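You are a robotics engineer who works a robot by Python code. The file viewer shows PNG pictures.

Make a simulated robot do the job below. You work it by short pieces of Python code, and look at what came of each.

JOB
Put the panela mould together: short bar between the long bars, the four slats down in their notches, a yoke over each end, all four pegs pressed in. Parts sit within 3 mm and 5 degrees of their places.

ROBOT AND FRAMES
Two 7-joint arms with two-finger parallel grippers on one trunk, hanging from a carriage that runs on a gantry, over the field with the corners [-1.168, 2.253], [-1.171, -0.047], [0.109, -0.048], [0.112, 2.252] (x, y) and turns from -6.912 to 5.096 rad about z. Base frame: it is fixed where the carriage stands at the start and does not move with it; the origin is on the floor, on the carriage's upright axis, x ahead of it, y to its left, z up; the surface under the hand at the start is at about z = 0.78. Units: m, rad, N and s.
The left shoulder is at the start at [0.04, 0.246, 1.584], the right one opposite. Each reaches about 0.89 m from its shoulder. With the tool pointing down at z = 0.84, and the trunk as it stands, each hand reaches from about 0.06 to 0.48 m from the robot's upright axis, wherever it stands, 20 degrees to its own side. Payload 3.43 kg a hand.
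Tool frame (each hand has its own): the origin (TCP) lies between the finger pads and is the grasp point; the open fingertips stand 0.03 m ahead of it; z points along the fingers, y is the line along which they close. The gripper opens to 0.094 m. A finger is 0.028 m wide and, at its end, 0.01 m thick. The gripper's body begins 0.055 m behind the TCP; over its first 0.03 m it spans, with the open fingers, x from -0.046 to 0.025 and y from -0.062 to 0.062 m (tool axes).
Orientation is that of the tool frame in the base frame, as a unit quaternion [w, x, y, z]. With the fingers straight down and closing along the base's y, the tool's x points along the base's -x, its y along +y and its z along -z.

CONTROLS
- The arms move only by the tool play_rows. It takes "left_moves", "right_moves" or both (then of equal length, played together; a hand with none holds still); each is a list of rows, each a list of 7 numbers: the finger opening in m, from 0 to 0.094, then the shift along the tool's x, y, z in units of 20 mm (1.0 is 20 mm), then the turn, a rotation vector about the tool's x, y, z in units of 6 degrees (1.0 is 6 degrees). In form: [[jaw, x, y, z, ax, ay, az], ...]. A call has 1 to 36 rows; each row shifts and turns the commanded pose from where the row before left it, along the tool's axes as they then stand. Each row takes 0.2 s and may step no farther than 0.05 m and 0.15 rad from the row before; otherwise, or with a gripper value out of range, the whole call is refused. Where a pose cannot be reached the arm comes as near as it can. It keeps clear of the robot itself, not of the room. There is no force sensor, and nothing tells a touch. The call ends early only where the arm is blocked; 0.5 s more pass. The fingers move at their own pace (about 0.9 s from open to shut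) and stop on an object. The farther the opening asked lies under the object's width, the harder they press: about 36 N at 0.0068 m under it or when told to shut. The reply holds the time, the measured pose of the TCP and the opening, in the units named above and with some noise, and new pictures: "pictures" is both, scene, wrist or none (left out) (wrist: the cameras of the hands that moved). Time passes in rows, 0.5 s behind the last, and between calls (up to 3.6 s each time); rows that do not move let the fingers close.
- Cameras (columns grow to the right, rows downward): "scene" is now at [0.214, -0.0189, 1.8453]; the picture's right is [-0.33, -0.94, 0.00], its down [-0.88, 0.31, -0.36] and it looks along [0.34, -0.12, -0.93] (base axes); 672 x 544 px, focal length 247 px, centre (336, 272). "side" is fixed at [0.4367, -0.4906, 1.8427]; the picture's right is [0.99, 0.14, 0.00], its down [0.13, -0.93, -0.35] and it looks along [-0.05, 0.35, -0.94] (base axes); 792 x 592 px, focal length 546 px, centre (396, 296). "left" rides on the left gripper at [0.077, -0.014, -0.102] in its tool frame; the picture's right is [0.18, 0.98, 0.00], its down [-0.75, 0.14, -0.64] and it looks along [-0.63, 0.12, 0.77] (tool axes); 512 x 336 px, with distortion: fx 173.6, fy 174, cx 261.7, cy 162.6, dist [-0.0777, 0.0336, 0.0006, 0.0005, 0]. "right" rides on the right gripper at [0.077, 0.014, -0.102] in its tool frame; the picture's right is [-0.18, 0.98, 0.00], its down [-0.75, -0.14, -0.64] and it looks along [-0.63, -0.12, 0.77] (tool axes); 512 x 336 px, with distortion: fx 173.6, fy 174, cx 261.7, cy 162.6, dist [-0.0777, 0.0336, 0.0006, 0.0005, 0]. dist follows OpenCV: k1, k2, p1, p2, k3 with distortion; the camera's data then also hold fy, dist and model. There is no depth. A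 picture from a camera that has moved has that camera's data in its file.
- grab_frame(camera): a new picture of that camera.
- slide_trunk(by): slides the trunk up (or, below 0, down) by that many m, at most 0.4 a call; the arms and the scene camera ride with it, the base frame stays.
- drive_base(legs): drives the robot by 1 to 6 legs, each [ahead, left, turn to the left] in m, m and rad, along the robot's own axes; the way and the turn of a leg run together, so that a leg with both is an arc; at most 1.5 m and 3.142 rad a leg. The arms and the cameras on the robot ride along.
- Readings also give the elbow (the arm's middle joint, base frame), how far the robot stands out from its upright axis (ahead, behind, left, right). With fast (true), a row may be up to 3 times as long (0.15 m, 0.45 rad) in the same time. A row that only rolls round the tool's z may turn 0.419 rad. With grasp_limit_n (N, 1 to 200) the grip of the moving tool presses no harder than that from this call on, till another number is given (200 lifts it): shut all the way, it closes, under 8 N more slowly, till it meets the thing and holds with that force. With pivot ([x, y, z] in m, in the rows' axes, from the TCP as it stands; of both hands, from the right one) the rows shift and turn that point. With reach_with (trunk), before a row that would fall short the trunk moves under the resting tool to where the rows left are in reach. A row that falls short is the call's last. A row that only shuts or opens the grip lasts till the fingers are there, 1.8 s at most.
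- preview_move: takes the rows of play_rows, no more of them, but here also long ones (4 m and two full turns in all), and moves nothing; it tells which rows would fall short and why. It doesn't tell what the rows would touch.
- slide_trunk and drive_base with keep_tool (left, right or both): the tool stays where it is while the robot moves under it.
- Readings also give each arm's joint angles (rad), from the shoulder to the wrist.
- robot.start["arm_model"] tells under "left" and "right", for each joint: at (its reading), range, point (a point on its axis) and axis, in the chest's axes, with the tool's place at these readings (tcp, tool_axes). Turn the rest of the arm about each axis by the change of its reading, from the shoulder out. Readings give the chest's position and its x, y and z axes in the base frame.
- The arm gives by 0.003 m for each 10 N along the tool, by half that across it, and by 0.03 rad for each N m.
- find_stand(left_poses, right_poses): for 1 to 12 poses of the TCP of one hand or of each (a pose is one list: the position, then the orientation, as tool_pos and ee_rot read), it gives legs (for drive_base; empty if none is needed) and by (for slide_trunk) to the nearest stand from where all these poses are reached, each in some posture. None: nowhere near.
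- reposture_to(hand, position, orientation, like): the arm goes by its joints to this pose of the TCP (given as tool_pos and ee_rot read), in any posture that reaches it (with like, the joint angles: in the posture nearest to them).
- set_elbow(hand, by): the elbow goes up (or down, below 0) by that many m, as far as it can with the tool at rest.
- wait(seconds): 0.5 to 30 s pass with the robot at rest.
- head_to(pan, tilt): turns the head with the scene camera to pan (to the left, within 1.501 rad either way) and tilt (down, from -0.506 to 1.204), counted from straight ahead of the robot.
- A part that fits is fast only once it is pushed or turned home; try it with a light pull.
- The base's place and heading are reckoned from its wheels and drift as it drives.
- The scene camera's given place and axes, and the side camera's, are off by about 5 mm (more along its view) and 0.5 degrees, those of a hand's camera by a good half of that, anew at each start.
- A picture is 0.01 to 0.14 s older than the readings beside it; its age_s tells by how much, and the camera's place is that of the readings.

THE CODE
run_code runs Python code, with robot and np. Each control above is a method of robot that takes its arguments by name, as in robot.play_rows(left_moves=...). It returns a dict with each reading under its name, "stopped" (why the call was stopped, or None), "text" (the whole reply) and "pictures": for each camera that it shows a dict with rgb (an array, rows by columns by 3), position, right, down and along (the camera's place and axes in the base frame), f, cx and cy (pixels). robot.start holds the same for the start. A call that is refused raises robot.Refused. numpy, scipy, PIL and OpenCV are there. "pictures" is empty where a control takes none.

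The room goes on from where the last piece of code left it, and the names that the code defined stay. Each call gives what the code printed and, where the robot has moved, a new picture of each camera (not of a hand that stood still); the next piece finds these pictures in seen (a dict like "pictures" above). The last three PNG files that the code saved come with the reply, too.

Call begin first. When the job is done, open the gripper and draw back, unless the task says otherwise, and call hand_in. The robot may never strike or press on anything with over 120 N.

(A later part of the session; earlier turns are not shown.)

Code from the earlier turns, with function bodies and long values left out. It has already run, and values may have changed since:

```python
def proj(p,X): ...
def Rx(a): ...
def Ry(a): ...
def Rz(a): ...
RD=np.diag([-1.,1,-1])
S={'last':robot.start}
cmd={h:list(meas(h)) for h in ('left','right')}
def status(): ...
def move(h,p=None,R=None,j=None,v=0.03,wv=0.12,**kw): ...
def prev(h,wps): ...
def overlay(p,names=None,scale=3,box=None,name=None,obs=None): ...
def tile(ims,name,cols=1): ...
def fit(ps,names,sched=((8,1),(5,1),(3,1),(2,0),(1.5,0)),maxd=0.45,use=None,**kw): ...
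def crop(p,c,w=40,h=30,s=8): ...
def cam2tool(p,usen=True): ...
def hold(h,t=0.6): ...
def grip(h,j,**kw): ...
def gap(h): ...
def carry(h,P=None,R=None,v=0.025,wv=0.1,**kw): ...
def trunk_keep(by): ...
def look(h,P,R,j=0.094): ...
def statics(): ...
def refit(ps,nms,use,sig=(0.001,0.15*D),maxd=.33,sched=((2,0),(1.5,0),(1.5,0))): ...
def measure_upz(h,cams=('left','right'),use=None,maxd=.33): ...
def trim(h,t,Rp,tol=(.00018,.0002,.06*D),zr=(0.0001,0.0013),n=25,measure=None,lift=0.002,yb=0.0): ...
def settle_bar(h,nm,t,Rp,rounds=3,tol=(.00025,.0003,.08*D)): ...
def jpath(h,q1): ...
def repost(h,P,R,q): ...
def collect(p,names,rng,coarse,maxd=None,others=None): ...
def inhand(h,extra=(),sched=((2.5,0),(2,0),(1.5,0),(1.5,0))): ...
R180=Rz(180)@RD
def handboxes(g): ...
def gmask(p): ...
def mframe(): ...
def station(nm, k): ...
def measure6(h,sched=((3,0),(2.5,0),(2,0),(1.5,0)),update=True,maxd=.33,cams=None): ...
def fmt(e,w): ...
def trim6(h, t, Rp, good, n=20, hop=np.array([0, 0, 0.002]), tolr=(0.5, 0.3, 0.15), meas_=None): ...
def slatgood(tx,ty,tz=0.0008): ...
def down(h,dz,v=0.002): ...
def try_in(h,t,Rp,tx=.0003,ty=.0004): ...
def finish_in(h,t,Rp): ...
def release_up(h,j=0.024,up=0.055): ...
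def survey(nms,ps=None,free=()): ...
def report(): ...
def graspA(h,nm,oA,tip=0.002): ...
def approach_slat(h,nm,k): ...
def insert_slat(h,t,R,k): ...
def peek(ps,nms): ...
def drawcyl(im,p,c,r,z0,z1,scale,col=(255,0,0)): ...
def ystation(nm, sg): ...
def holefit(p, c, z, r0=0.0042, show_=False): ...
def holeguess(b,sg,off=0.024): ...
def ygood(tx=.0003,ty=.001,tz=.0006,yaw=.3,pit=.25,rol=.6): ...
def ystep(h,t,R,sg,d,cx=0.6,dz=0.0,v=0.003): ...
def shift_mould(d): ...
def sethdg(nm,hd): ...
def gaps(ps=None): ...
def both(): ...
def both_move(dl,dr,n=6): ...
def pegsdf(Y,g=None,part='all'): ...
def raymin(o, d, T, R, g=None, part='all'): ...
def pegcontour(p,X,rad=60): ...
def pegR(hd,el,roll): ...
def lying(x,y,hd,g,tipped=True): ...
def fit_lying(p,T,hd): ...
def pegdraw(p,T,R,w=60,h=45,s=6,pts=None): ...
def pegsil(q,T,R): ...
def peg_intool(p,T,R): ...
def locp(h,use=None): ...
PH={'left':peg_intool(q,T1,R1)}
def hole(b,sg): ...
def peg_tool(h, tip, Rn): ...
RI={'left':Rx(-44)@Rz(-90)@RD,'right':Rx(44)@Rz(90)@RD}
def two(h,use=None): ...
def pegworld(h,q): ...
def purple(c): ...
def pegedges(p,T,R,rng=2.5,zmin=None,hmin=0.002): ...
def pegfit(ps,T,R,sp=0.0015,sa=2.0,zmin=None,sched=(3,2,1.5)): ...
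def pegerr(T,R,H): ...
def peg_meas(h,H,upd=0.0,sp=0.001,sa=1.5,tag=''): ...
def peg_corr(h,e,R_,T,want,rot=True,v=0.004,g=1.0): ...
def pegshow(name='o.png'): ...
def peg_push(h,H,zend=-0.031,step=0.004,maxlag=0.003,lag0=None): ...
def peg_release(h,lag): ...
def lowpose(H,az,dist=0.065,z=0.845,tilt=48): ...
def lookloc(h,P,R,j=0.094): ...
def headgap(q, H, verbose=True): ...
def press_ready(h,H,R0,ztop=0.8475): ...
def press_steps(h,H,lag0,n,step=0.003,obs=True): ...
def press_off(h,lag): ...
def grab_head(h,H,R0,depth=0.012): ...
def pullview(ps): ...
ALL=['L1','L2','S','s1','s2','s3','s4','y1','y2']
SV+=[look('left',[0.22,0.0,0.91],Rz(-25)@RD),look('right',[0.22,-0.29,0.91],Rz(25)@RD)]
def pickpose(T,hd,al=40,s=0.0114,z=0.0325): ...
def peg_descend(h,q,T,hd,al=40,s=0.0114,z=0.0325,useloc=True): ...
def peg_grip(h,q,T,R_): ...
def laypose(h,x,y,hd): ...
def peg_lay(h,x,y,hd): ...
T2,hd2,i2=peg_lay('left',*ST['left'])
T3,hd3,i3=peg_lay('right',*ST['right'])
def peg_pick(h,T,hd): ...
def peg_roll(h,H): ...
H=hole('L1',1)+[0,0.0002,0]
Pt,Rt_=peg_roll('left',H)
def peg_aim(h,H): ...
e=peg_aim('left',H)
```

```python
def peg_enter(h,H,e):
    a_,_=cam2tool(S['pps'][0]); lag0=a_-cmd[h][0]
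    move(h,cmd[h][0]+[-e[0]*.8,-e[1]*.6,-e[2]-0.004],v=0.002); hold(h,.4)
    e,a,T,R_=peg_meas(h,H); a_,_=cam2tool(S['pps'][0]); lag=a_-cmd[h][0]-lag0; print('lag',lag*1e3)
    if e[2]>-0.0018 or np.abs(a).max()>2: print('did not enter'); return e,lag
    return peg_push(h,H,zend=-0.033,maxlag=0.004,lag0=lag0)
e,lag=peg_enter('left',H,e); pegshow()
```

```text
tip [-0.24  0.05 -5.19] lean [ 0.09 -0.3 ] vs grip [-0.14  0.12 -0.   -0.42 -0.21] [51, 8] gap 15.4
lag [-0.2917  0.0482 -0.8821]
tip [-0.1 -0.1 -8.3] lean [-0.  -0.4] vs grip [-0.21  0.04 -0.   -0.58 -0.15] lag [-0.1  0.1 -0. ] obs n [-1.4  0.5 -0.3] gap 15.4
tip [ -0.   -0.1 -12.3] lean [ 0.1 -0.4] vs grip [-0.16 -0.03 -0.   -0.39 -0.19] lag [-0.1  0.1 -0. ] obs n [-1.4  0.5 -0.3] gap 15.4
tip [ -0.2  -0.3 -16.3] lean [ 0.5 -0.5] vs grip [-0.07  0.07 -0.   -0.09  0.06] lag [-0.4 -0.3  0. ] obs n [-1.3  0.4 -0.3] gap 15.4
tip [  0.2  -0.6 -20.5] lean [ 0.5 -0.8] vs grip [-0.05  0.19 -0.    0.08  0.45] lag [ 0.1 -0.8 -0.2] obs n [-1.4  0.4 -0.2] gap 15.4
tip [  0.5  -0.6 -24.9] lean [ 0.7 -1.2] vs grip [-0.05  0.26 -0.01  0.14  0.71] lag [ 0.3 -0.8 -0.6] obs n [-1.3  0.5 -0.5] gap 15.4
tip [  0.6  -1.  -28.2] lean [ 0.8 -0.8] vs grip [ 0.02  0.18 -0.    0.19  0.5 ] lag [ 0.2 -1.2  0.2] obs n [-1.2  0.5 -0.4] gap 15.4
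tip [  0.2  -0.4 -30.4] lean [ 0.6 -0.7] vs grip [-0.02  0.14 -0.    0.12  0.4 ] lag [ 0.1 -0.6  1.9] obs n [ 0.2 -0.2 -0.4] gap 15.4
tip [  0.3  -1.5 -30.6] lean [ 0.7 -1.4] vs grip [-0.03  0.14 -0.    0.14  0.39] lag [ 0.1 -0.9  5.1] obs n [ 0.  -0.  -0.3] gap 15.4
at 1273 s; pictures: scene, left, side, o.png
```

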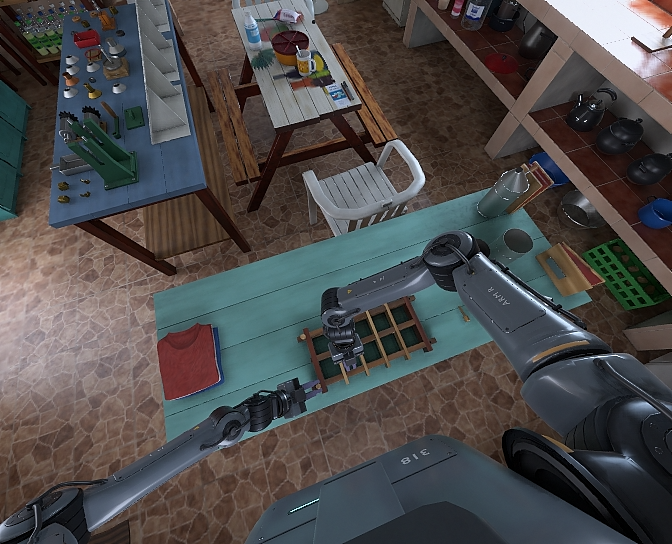

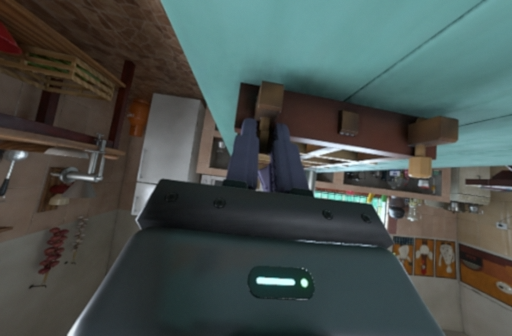

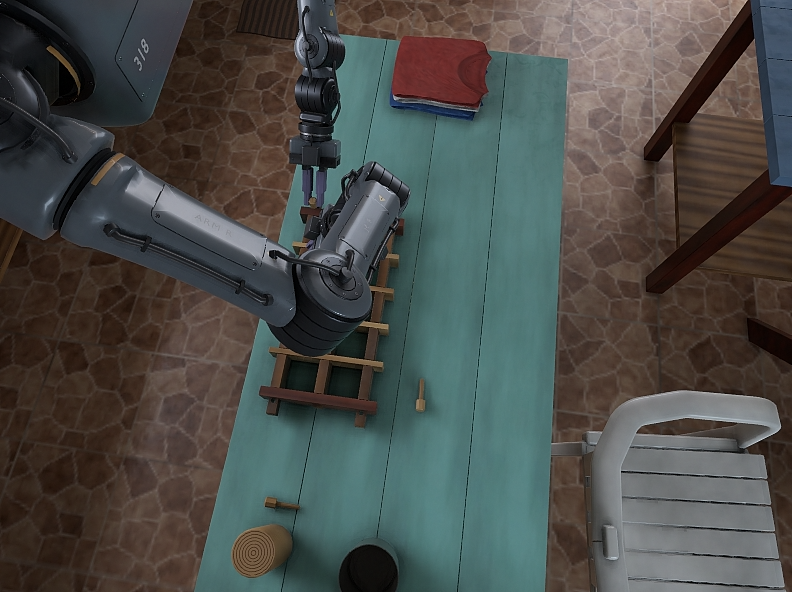

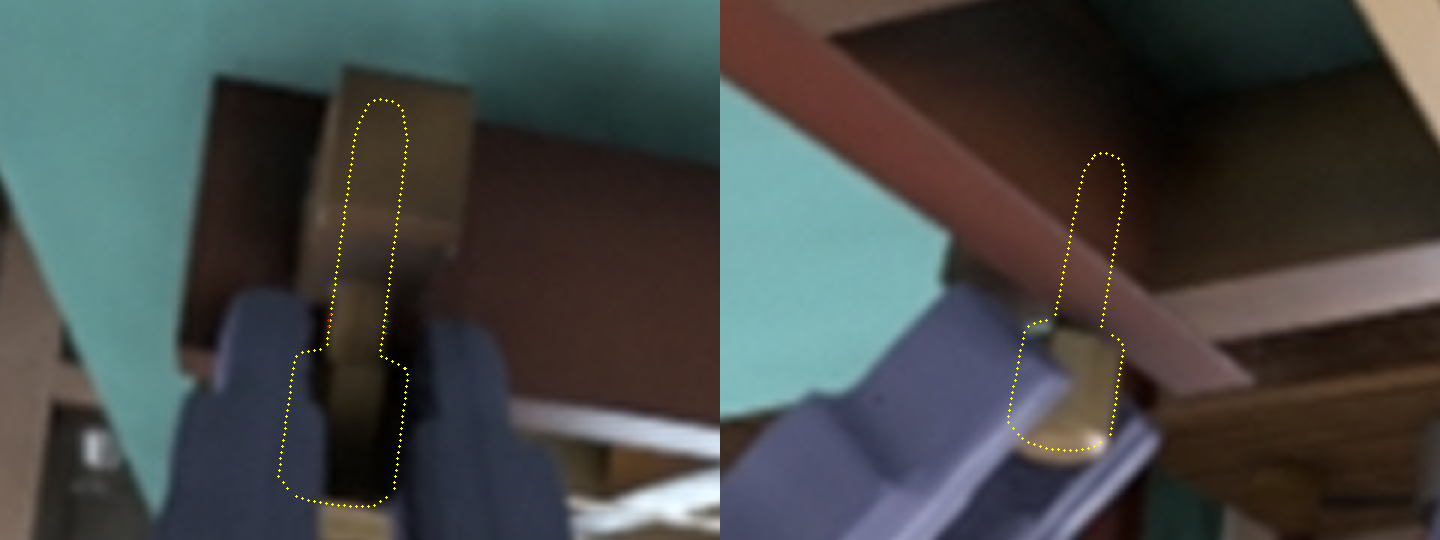

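```python
q=peg_release('left',lag)
move('left',cmd['left'][0]+[0,0.02,0],j=0.094)
q=lookloc('left',*lowpose(H,90)); headgap(q,H)
move('right',[H[0]+0.06,H[1]-0.20,0.91],Ry(20)@R180)
q,lag0=press_ready('left',H,Rz(-150)@RD)
move('right',[H[0]+0.035,H[1]-0.15,0.875],Ry(28)@R180); hold('right',.4)
ps,lag=press_steps('left',H,lag0,4,step=0.0035)
```

```text
head rim above yoke top, mm [1.9 2.1 2.1 2. ]
above head [-0.3 -1.2  2.1] gap 0.0
tip over yoke 21.8 xy [-0.2 -1.1] lag [0.2 0.1 0.5] ~2 N obs n [-0.3 -0.2 -1.   0.2  4.9 -1.4] gap 0.0 None
tip over yoke 21.2 xy [ 0.3 -1.1] lag [0.7 0.1 3.3] ~11 N obs n [-0.3 -0.2 -1.   0.3  5.2 -1.4] gap 0.0 None
tip over yoke 21.1 xy [ 0.4 -1.1] lag [0.7 0.1 6.7] ~22 N obs n [-0.4 -0.3 -0.8  0.9  3.  -0.9] gap 0.0 None
tip over yoke 21.1 xy [ 0.4 -1.3] lag [ 0.8 -0.1 10.2] ~34 N obs n [-0.4 -0.3 -0.9  1.   3.2 -1. ] gap 0.0 None
at 1295 s; pictures: scene, right, left, side, o.png
```

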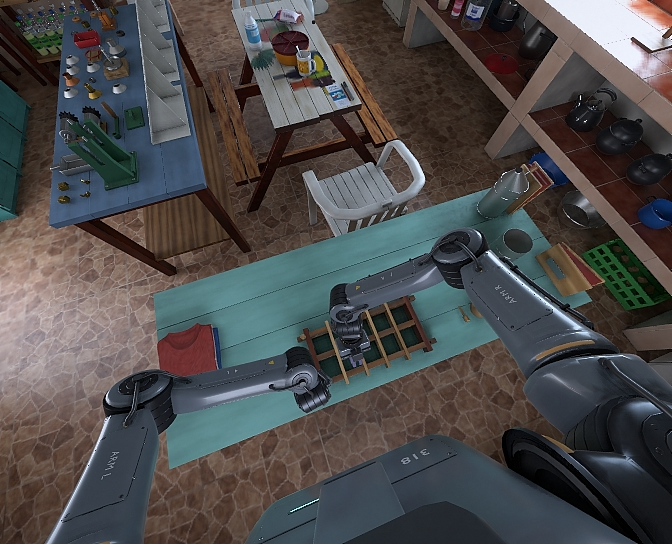

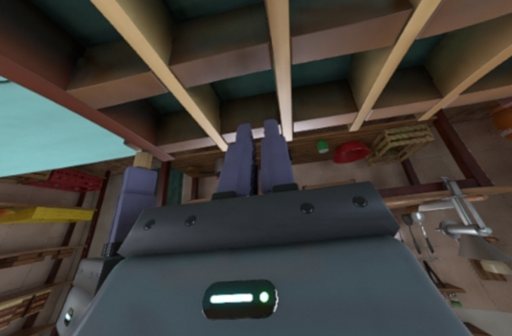

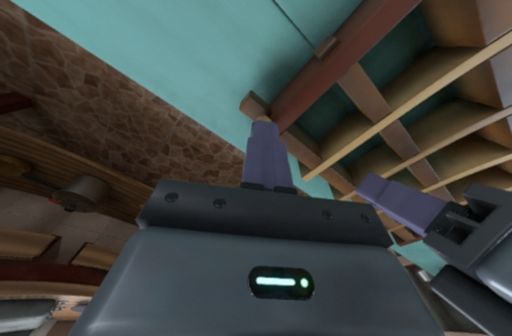

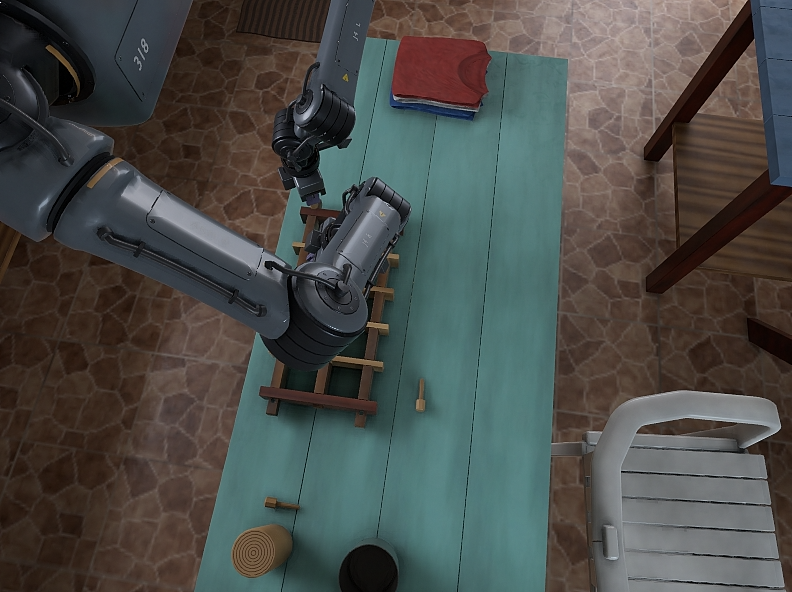

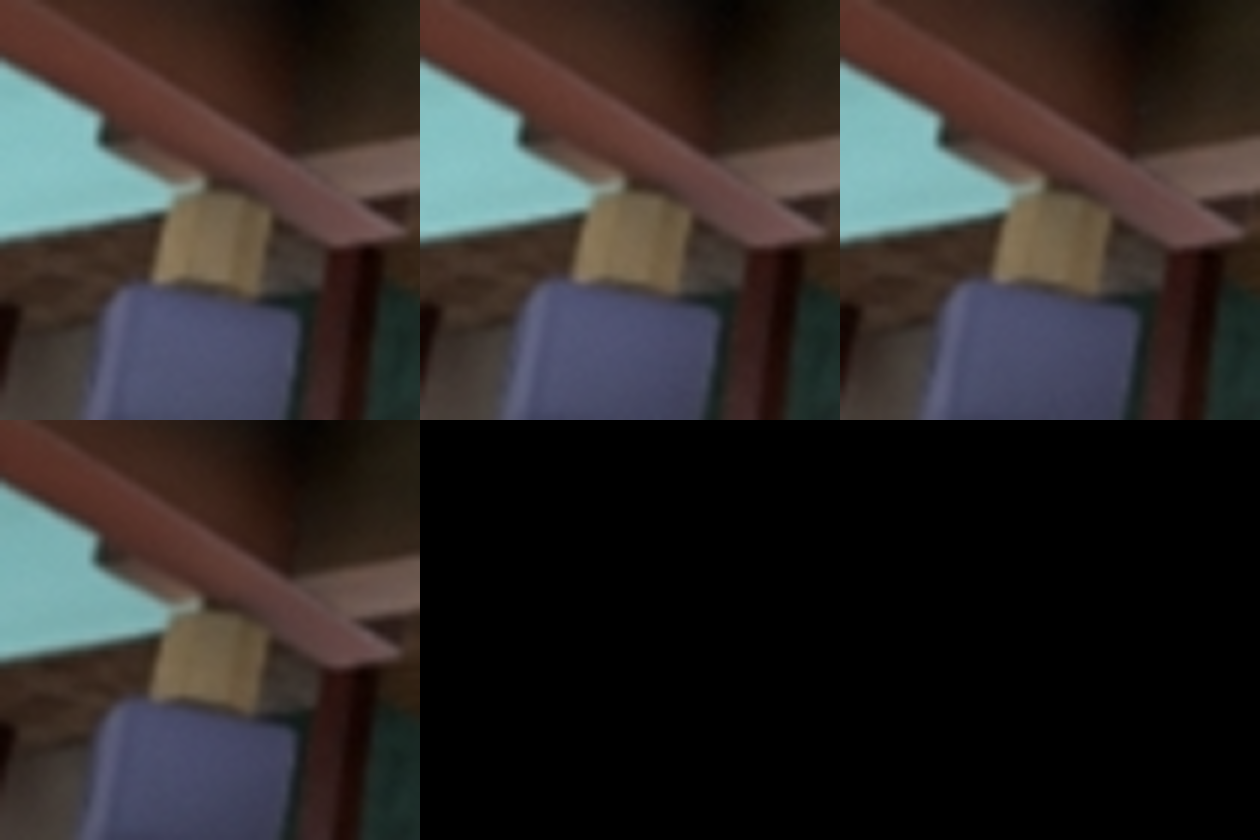

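```python
def pull_test(h,H,R0):
    grab_head(h,H,R0)
    pv=lambda ps: crop(ps[1],proj(ps[1],np.array([[H[0],H[1],0.82]]))[0],w=40,h=40,s=6)
    ps=two(h); a0,_=cam2tool(ps[0]); ims=[pv(ps)]; r0=np.array(ps[0]['position']); print('obs n',np.round(ps[1]['n']*1e3,1))
    for i in range(2):
        move(h,cmd[h][0]+[0,0,0.0017],v=0.002); hold(h,.4); ps=two(h); a,_=cam2tool(ps[0]); ims.append(pv(ps))
        print('rise vs mould',np.round((a-a0)*1e3,1),'by reading',np.round((np.array(ps[0]['position'])-r0)*1e3,1),'obs n',np.round(ps[1]['n']*1e3,1))
    tile(ims,'o.png',cols=3)
    move(h,cmd[h][0]-[0,0,0.0045],v=0.002); hold(h,.4); grip(h,0.034); hold(h,.4); move(h,cmd[h][0]+[0,0,0.04],v=0.012)
press_off('left',lag); pull_test('left',H,Rz(-150)@RD)
```

```text
at head [ 0.3 -0.6 -0. ]
gap 0.0165
obs n [-0.4 -0.2 -0.9  0.7  3.5 -1.2]
rise vs mould [-0.1  0.1  0.3] by reading [-1.5  0.4  0.7] obs n [-0.8 -0.  -0.6 -0.8 -1.  -0.6]
rise vs mould [-0.2  0.3  0.7] by reading [-2.1  0.1  1.4] obs n [-1.1  0.4 -0.7 -3.6 -3.7  0.4]
at 1308 s; pictures: scene, left, side, o.png
```

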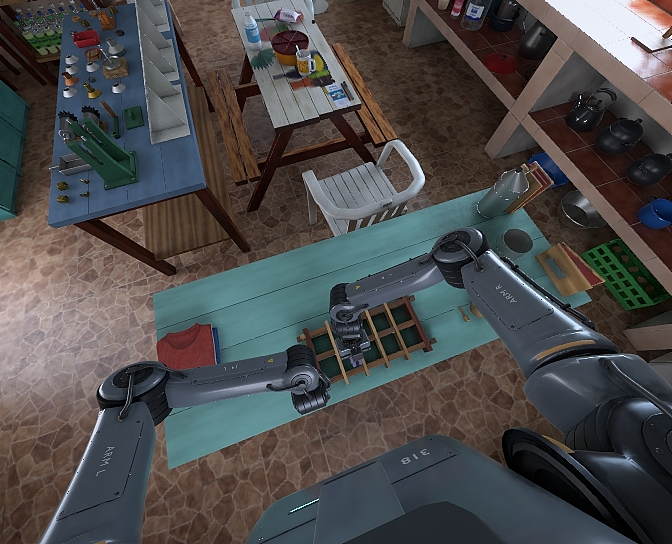

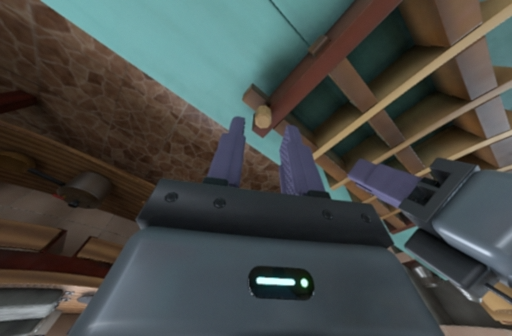

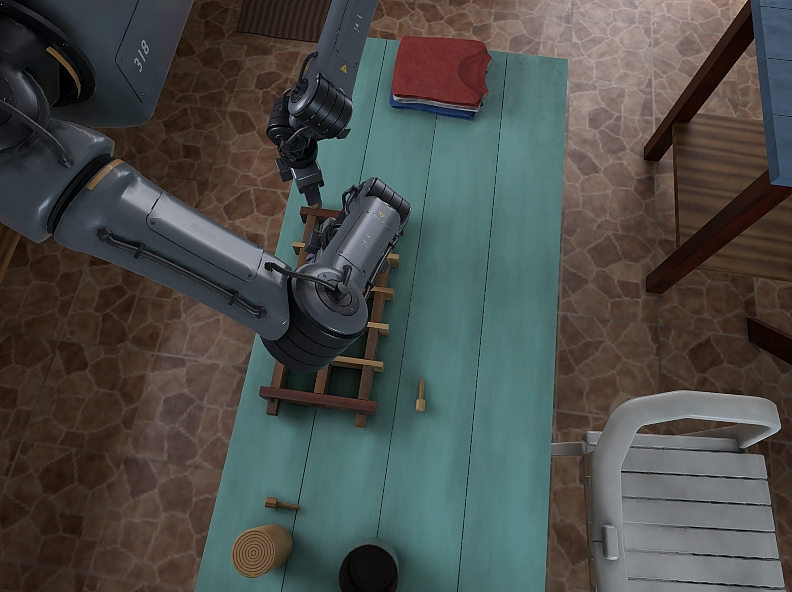

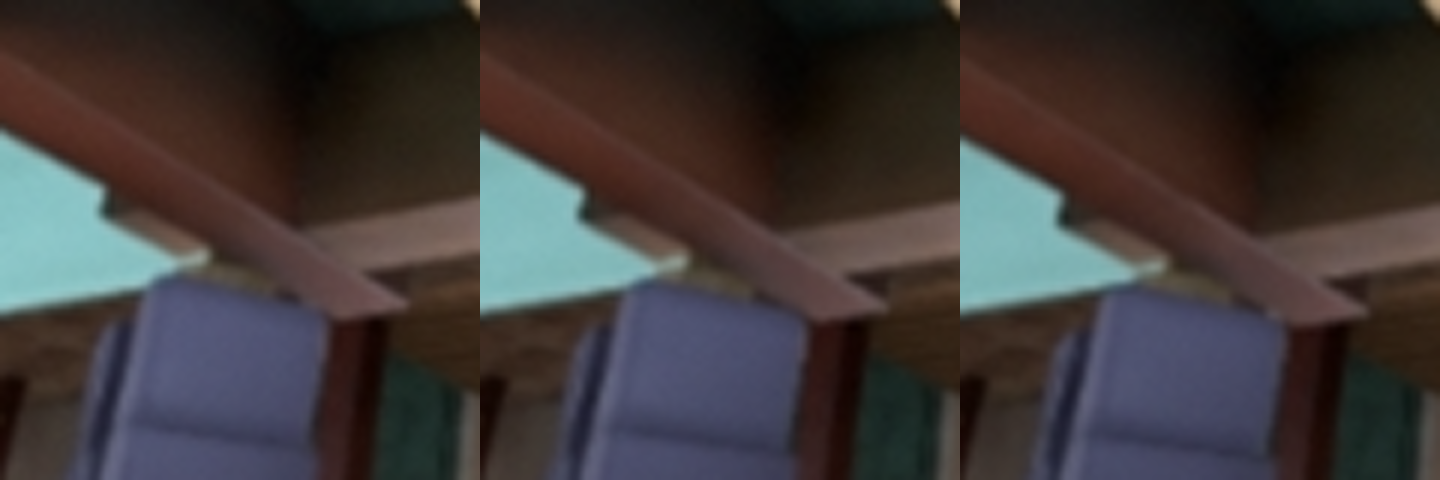

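```python
def full_survey():
    global SV
    SV=[look('right',[0.33,-0.30,0.915],R180),look('left',[0.33,0.03,0.915],Rz(-180)@RD)]
    SV+=[look('left',[0.26,0.01,0.915],Rz(-100)@RD),look('right',[0.26,-0.30,0.915],Rz(100)@RD)]
    SV+=[look('left',[0.22,0.0,0.915],Rz(-25)@RD),look('right',[0.22,-0.29,0.915],Rz(25)@RD)]
    fit(SV,[],use=statics(),sched=((3,1),(2,0)),maxd=0.33)
    refit(SV,ALL,statics()); report(); print(gaps())
move('right',[0.28,-0.2,0.93],R180); move('left',cmd['left'][0]+[0,0,0.02])
full_survey()
```

```text
mould [ 264.3 -148.   802.5] 0.25 
  L1 (0.07 -0.48 0.00|0.00 0.00 -0.04)
  L2 (-0.17 0.44 0.00|0.00 0.00 0.03)
  S (0.10 0.04 0.00|0.00 0.00 0.01)
  s1 (0.34 0.02 -0.06|0.00 0.00 -0.05)
  s2 (-0.17 0.03 -0.06|0.00 0.00 0.14)
  s3 (0.29 0.06 -0.06|0.00 0.00 -0.14)
  s4 (-0.01 0.14 -0.06|0.00 0.00 -0.01)
  y1 (0.21 0.95 -0.10|0.00 0.00 -0.00)
  y2 (-0.11 -0.92 -0.10|0.00 0.00 0.02)
[[1.43, 0.91, 0.51], [0.48, 0.96, 1.32]]
at 1327 s; pictures: scene, right, left, side
```

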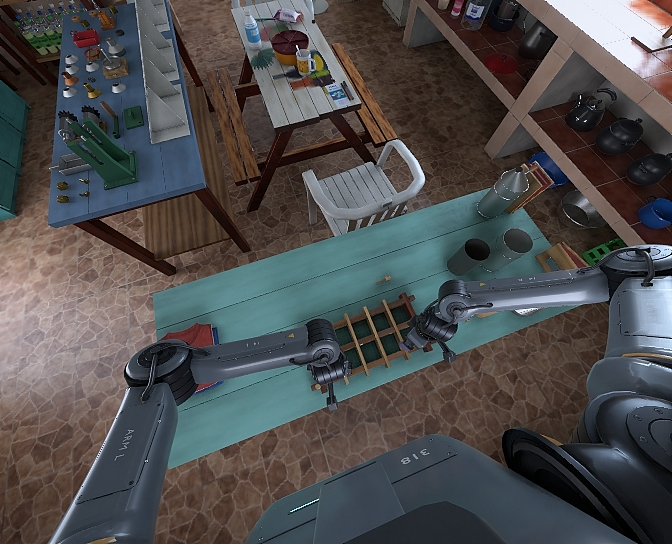

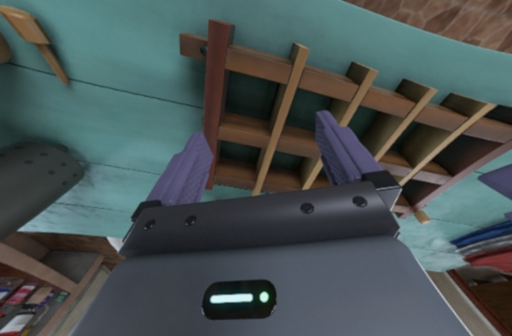

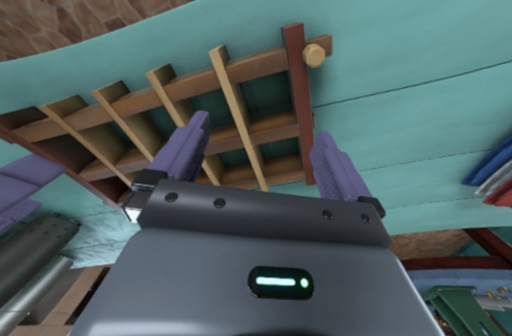

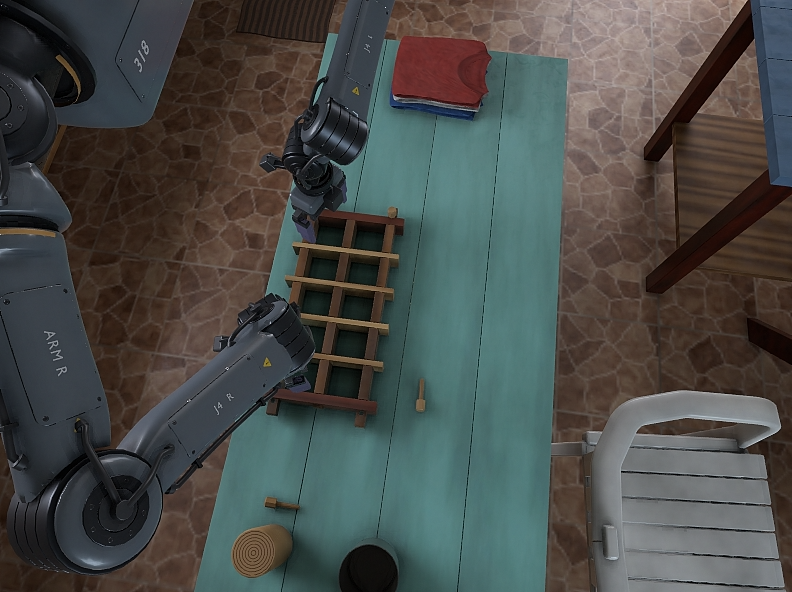

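```python
move('left',[0.30,0.02,0.96],Rz(-100)@RD)
move('right',[0.33,-0.30,0.93],Rz(100)@RD)
peg_pick('right',T3,hd3); status()
```

```text
lying peg [ 455.9 -329.5  790.3] hd 93.5 n 170 med res 0.31 mm
lying peg [ 456.2 -329.6  790.3] hd 94.0 n 188 med res 0.25 mm
err [0.6 0.3 5.9] [-0.  -0.1 -0.4]
lying peg [ 456.3 -329.7  790.3] hd 94.0 n 194 med res 0.32 mm
err [0.1 0.2 0.2] [-0.1 -0.1  0.1]
gap 0.0155
[-13.9096  -0.2061  17.6698] [0.6925 0.001  0.7215]
left p [0.303  0.0178 0.9625] dp mm [ 3.  -2.2  2.5] dR deg [-0.31  0.19  0.67] gap 0.0939 q [ 1.274  0.178 -2.     1.81  -1.161 -0.393  1.45 ]
right p [ 0.4589 -0.3328  0.8251] dp mm [ 5.5  1.  -3.1] dR deg [-0.15 -0.03 -0.29] gap 0.0155 q [ 0.976  0.625 -2.217  0.745 -0.119  0.876 -2.55 ]
chest [0.0015, -0.0002, 1.4498] base [-0.0006, 0.0014, -0.002] t 1345.3 stopped None
at 1345 s; pictures: scene, right, left, side, o.png
```

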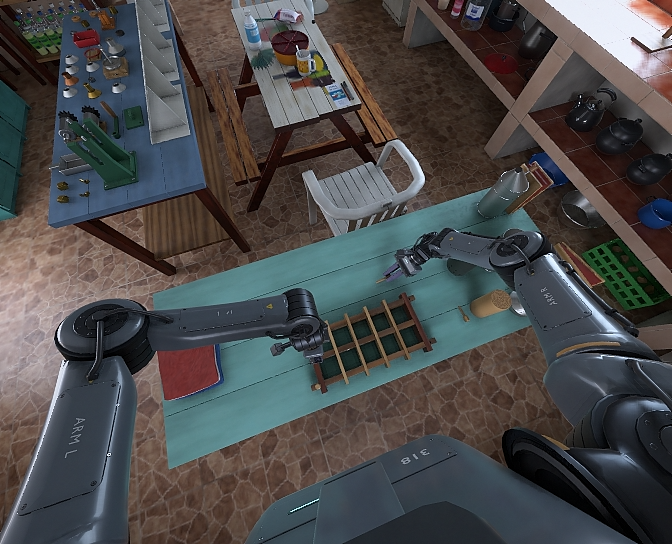

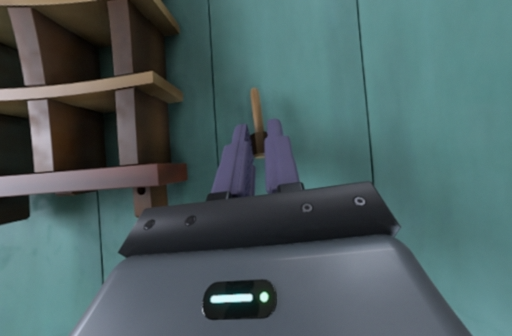

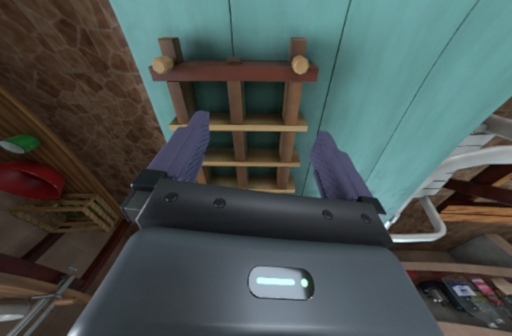

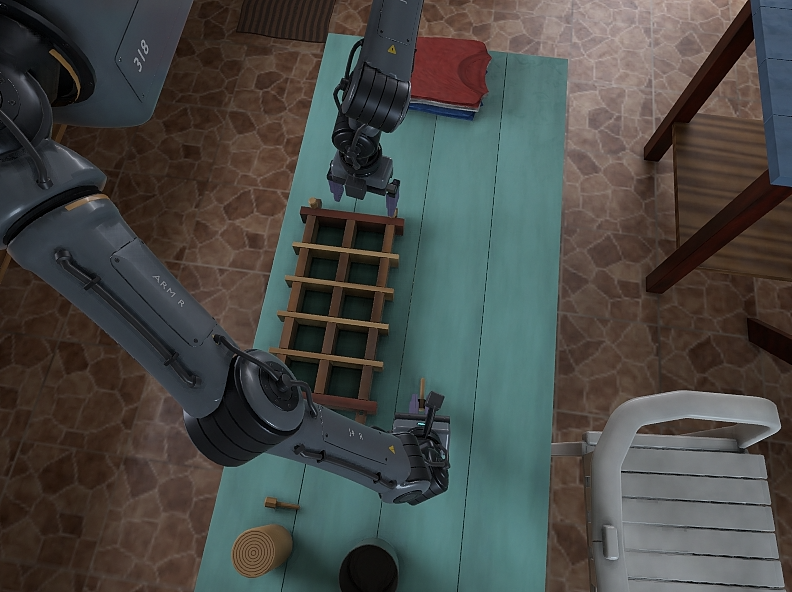

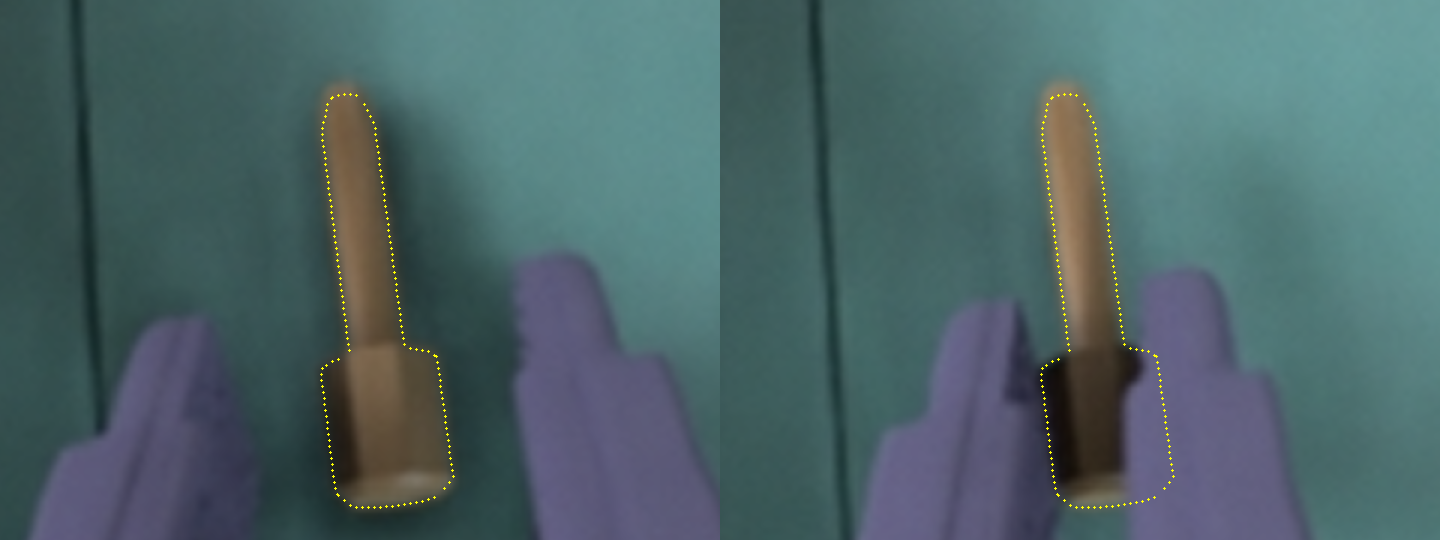

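```python
RI['right']=Rz(-10)@Rx(44)@Rz(90)@RD
H=hole('L2',-1)+[0,-0.0002,0]; print(H)
carry('right',[0.45,-0.31,0.90])
Pt,Rt_=peg_roll('right',H); print(Pt,Rt_[:,2])
print(prev('right',[(Pt+[0,0,0.02],Rt_),(Pt,Rt_),(Pt-[0,-0.004,0.066],Rt_)]))
for nm,Ro in (('a',Ry(28)@R180),('b',Rx(-15)@Ry(20)@R180),('c',Rx(-25)@Ry(15)@R180),('d',Rx(-25)@R180)):
    print(nm,prev('left',[([0.34,-0.10,0.94],Rz(-165)@RD),([H[0]+0.025,H[1]+0.12,0.882],Ro)])[:150])
status()
```

```text
[ 0.3481 -0.3524  0.814 ]
[ 0.344  -0.3783  0.9084] [ 0.121   0.6818 -0.7215]
every row is in reach
a left hand would fall short: row 10, 11, 12 (row 10: joint 2 at its end (1 is at the shoulder); short by 0.012 m and 0.052 rad; no clear posture reache
b left hand would fall short: row 11, 12 (row 11: joint 2 at its end (1 is at the shoulder); short by 0.018 m and 0.07 rad; the last pose is in reach wi
c left hand would fall short: row 13 (row 13: joint 2 at its end (1 is at the shoulder); short by 0.018 m and 0.07 rad; the last pose is in reach with t
d every row is in reach
left p [0.3031 0.0179 0.9624] dp mm [ 3.1 -2.1  2.4] dR deg [-0.24  0.1   0.67] gap 0.0939 q [ 1.272  0.176 -2.002  1.808 -1.159 -0.393  1.447]
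right p [ 0.4539 -0.3066  0.9471] dp mm [ 3.9  3.4 -2.9] dR deg [-0.08  0.15 -0.65] gap 0.0155 q [ 0.766  1.037 -1.363  1.375 -0.695  0.431  0.426]
chest [0.0008, -0.0004, 1.4531] base [-0.0006, 0.0014, -0.002] t 1353.3 stopped None
at 1353 s; pictures: scene, right, side
```

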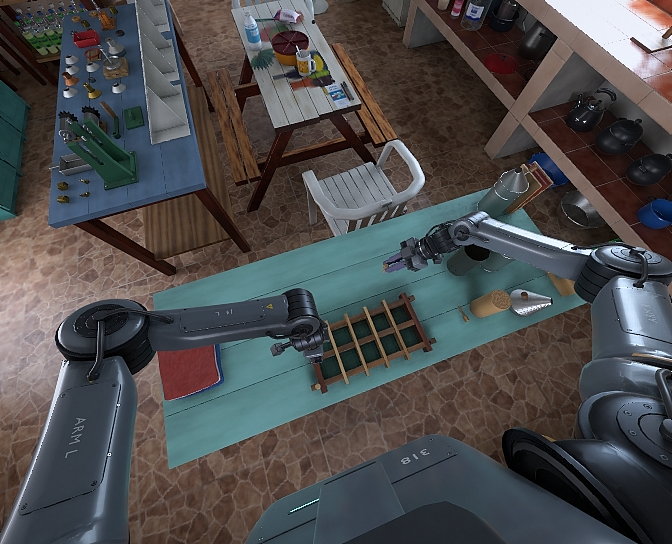

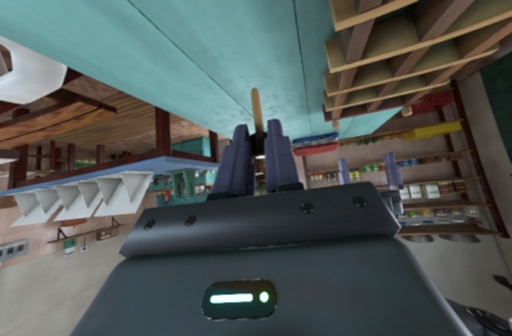

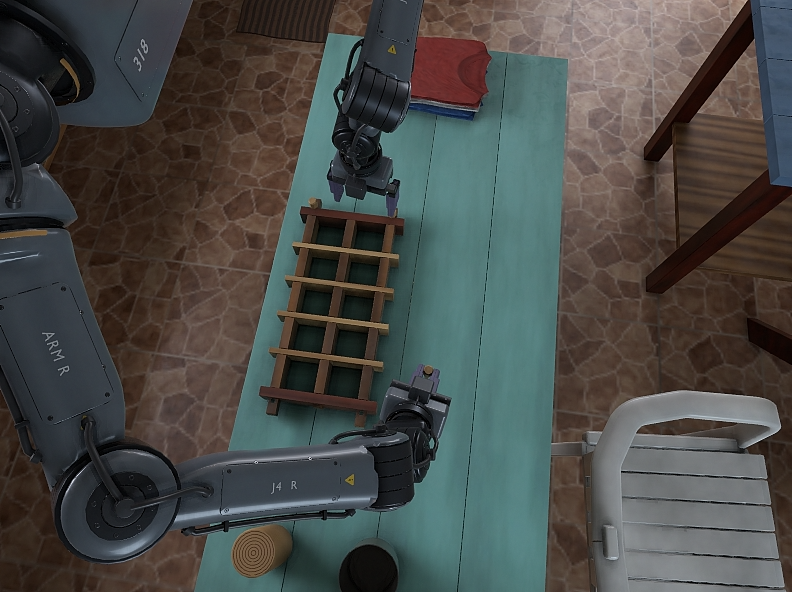

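```python
carry('right',Pt+[0.0,0.0,0.03],Rt_); carry('right',Pt,v=0.008)
move('left',[0.34,-0.10,0.94],Rz(-165)@RD,j=0.01); move('left',[H[0]+0.04,H[1]+0.125,0.884],Rx(-27)@R180); hold('left',.4)
e,a,T,R_=peg_meas('right',H,sp=0.0015,sa=2.0); pegshow(); status()
```

```text
tip [ 2.13 -0.98 26.62] lean [-1.87 -0.81] vs grip [-1.18 -1.57 -1.05  1.48 -0.95] [76, 37] gap 15.5
left p [ 0.3934 -0.226   0.8881] dp mm [5.3 1.4 4.1] dR deg [-0.43  0.19  0.31] gap 0.0093 q [ 1.047 -0.305 -2.072  0.836 -0.557  0.01  -0.379]
right p [ 0.3477 -0.3734  0.9069] dp mm [ 3.7  4.9 -1.5] dR deg [-0.12  0.12 -0.56] gap 0.0155 q [ 0.536  1.218 -1.375  1.45  -0.511  0.518  0.323]
chest [-0.0004, -0.0004, 1.4511] base [-0.0006, 0.0014, -0.002] t 1360.6 stopped None
at 1361 s; pictures: scene, right, left, side, o.png
```

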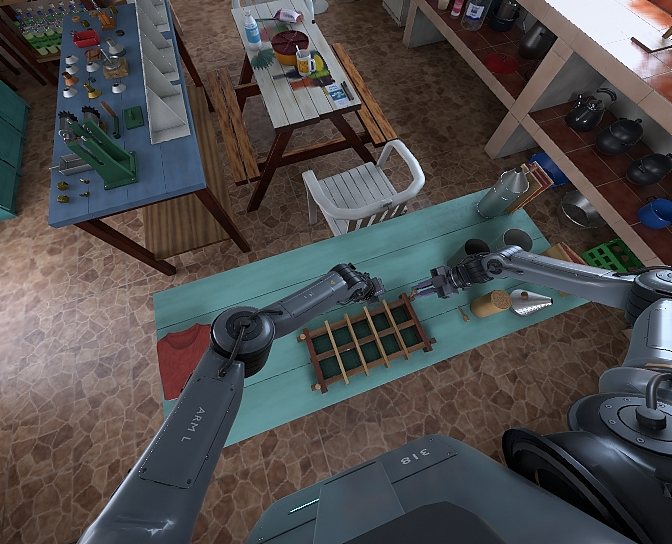

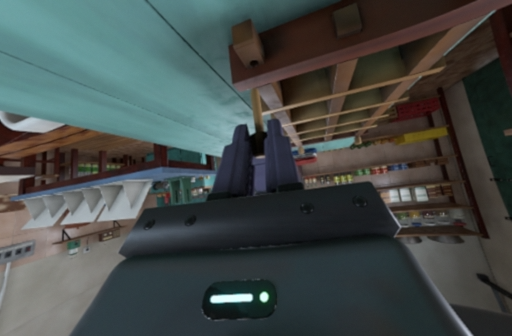

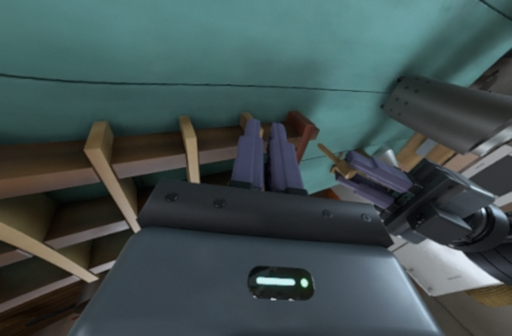

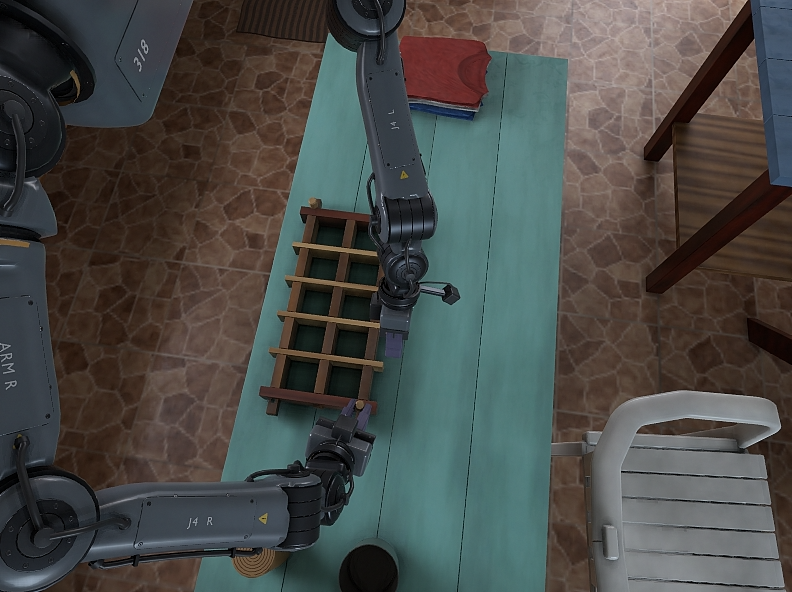

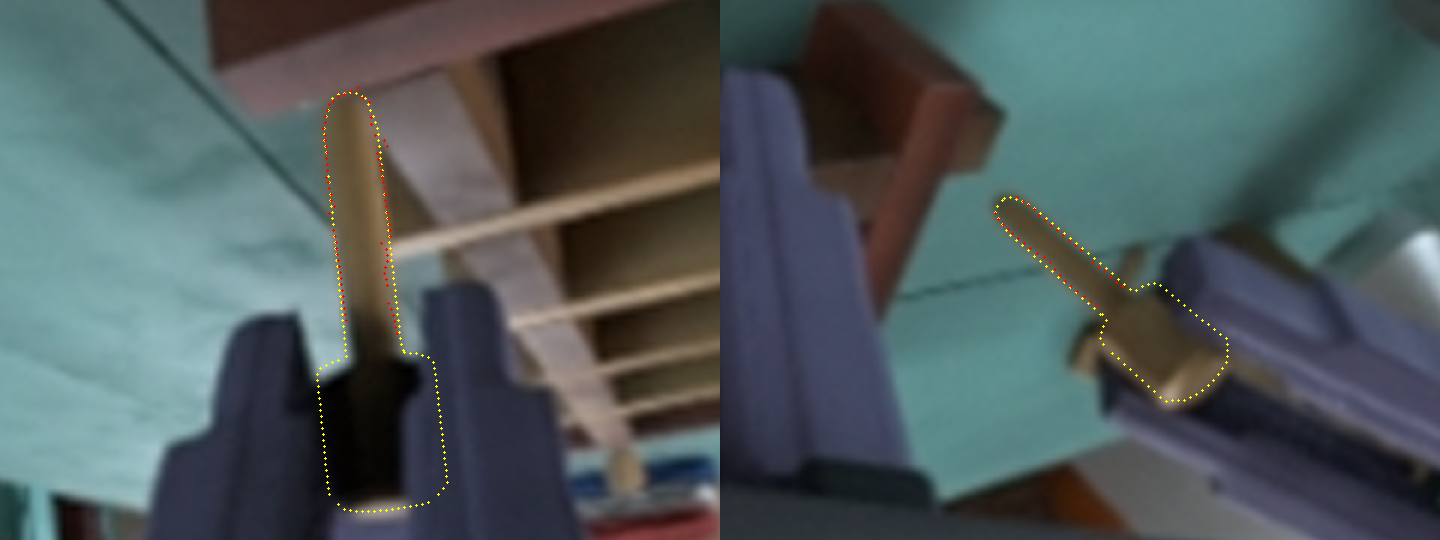

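```python
def peg_meas(h,H,upd=0.0,sp=0.001,sa=1.5,tag=''):
    ps=two(h); T,R_=pegworld(h,ps[0]); T,R_=pegfit(ps,T,R_,sp=sp,sa=sa,zmin=[H[2]-0.001,0.828],sched=(2.5,1.5,1.5))
    e,a=pegerr(T,R_,H); print(tag,'tip',np.round(e*1e3,2),'lean',np.round(a,2),'vs grip',S['pegx'],S['pegn'],'gap %.1f'%(gap(h)*1e3))
    if upd: PH[h]=peg_intool(ps[0],T,R_)
    S['pps']=ps; S['pT']=(T,R_); return e,a,T,R_
e,a,T,R_=peg_meas('right',H,sp=0.002,sa=2.0); print([np.round(q['n']*1e3,1) for q in S['pps']])
carry('right',cmd['right'][0]+[0,0,-0.008],v=0.004); hold('right',.4)
e,a,T,R_=peg_meas('right',H,sp=0.002,sa=2.0); pegshow()
tile([overlay(q,scale=2) for q in S['pps']],'o2.png')
o=holefit(S['pps'][0],H,H[2]); print('hole',None if o is None else ((o[0]-H[:2])*1e3,o[1:]))
```

```text
tip [ 2.34 -0.73 26.53] lean [-0.98  0.31] vs grip [-0.96 -1.33 -1.14  0.82  0.31] [74, 39] gap 15.5
[array([ 1.2,  0.1,  0.5, -1.8,  0.1, -0. ]), array([ 0.4, -0.3, -1.2, -0.7,  0.9, -0.7])]
 tip [ 2.32 -0.47 19.05] lean [-0.77  0.24] vs grip [-1.01 -1.57 -0.99  0.6   0.26] [71, 38] gap 15.5
hole (array([-0.0827, -0.2183]), (np.float64(0.003887523134117877), np.float64(0.00022642112592738883), 36))
at 1362 s; pictures: scene, right, side, o.png, o2.png
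```

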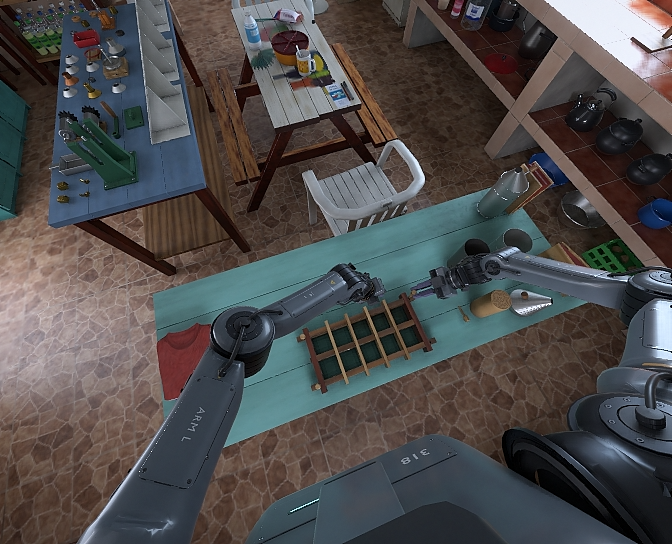

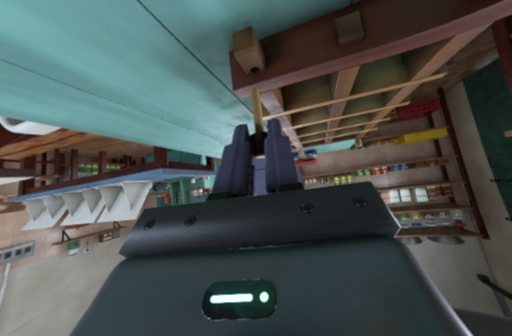

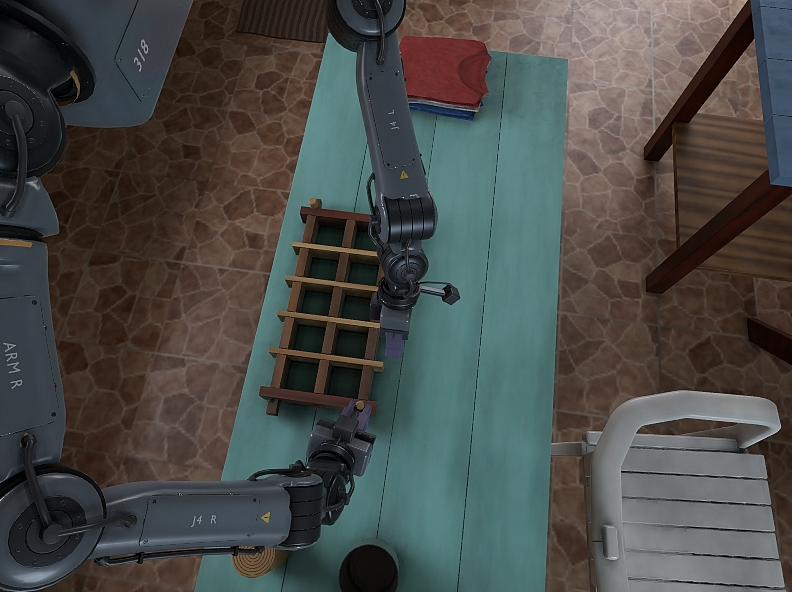

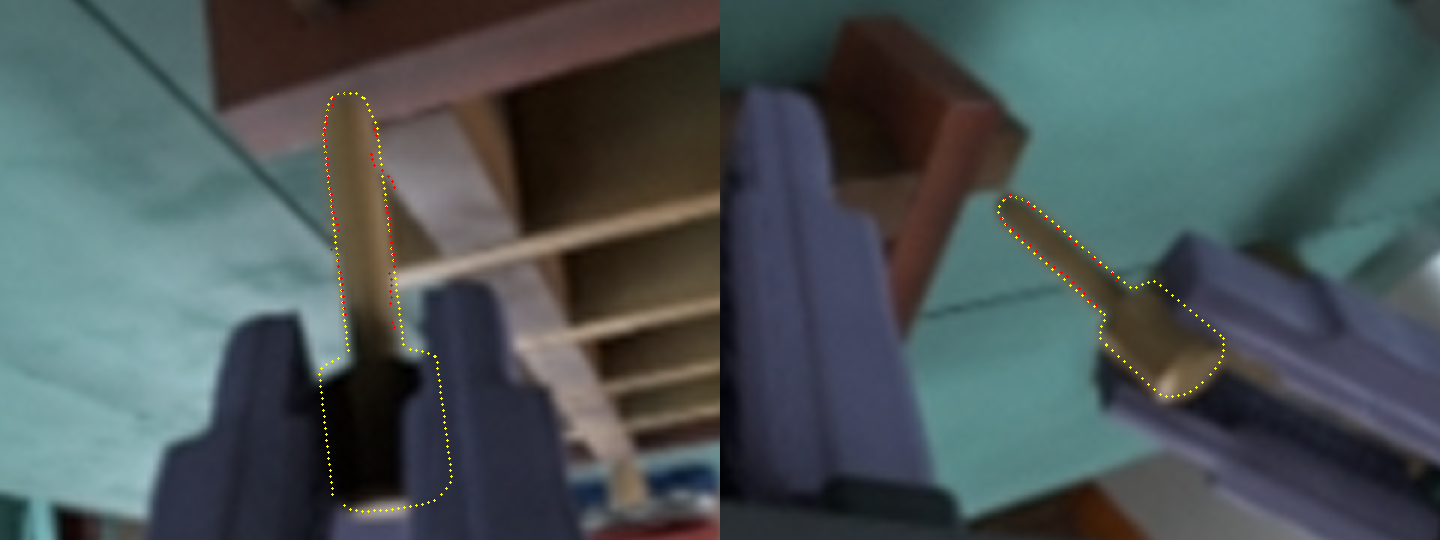

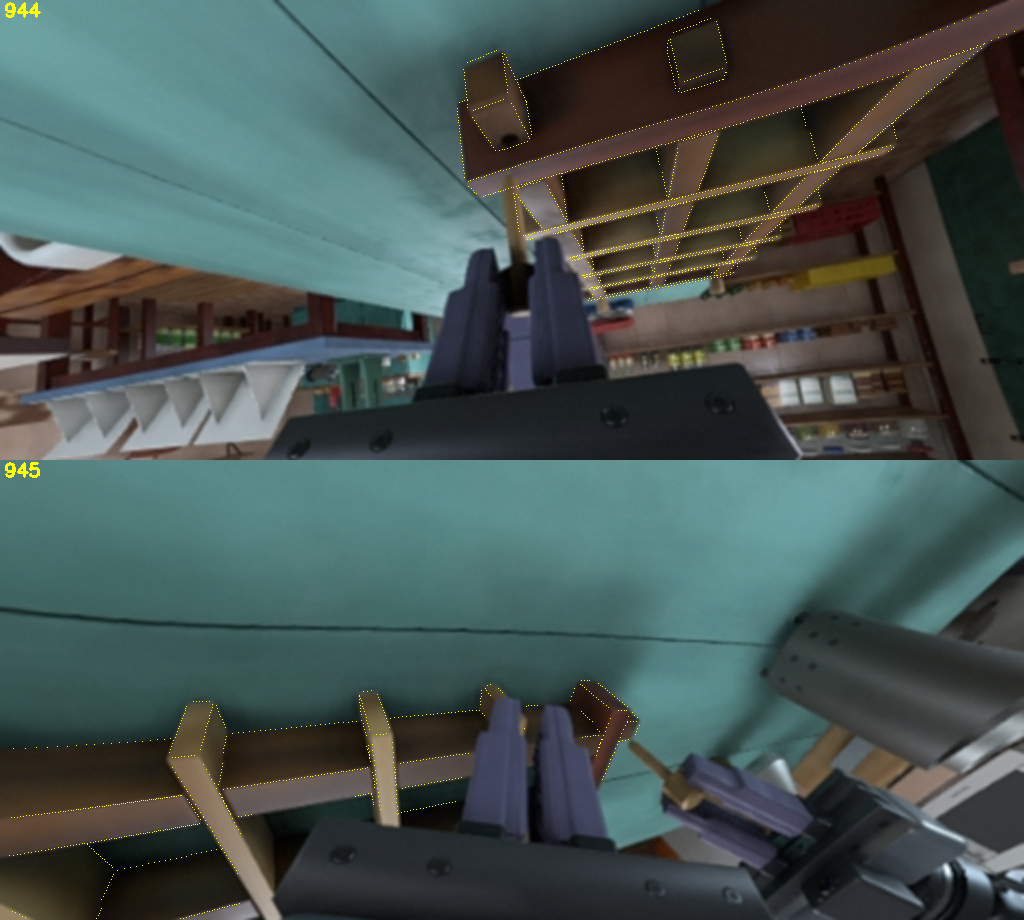

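```python
PH['right']=peg_intool(S['pps'][0],*S['pT'])
e=peg_aim('right',H)
```

```text
tip [ 2.42 -0.38 19.44] lean [-0.57  0.28] vs grip [ 0.11  0.07  0.39 -0.19  0.08] [71, 37] gap 15.5
hole (array([-0.1096, -0.2129]), (np.float64(0.0038431351623954544), np.float64(0.00016948332823517965), 36))
 tip [ 0.37 -0.59 14.3 ] lean [ 0.07 -0.96] vs grip [ 0.26  0.24 -0.36 -0.36 -0.97] [76, 33] gap 15.5
 tip [ 0.38 -1.37  2.36] lean [ 0.14 -0.07] vs grip [ 0.25 -0.07 -0.44 -0.48 -1.05] [76, 20] gap 15.5
 tip [-0.18 -0.35  2.75] lean [-0.1  -0.62] vs grip [ 0.46  0.29 -0.83 -0.46 -1.67] [76, 21] gap 15.5
at 1366 s; pictures: scene, right, side, o2.png, o.png
```

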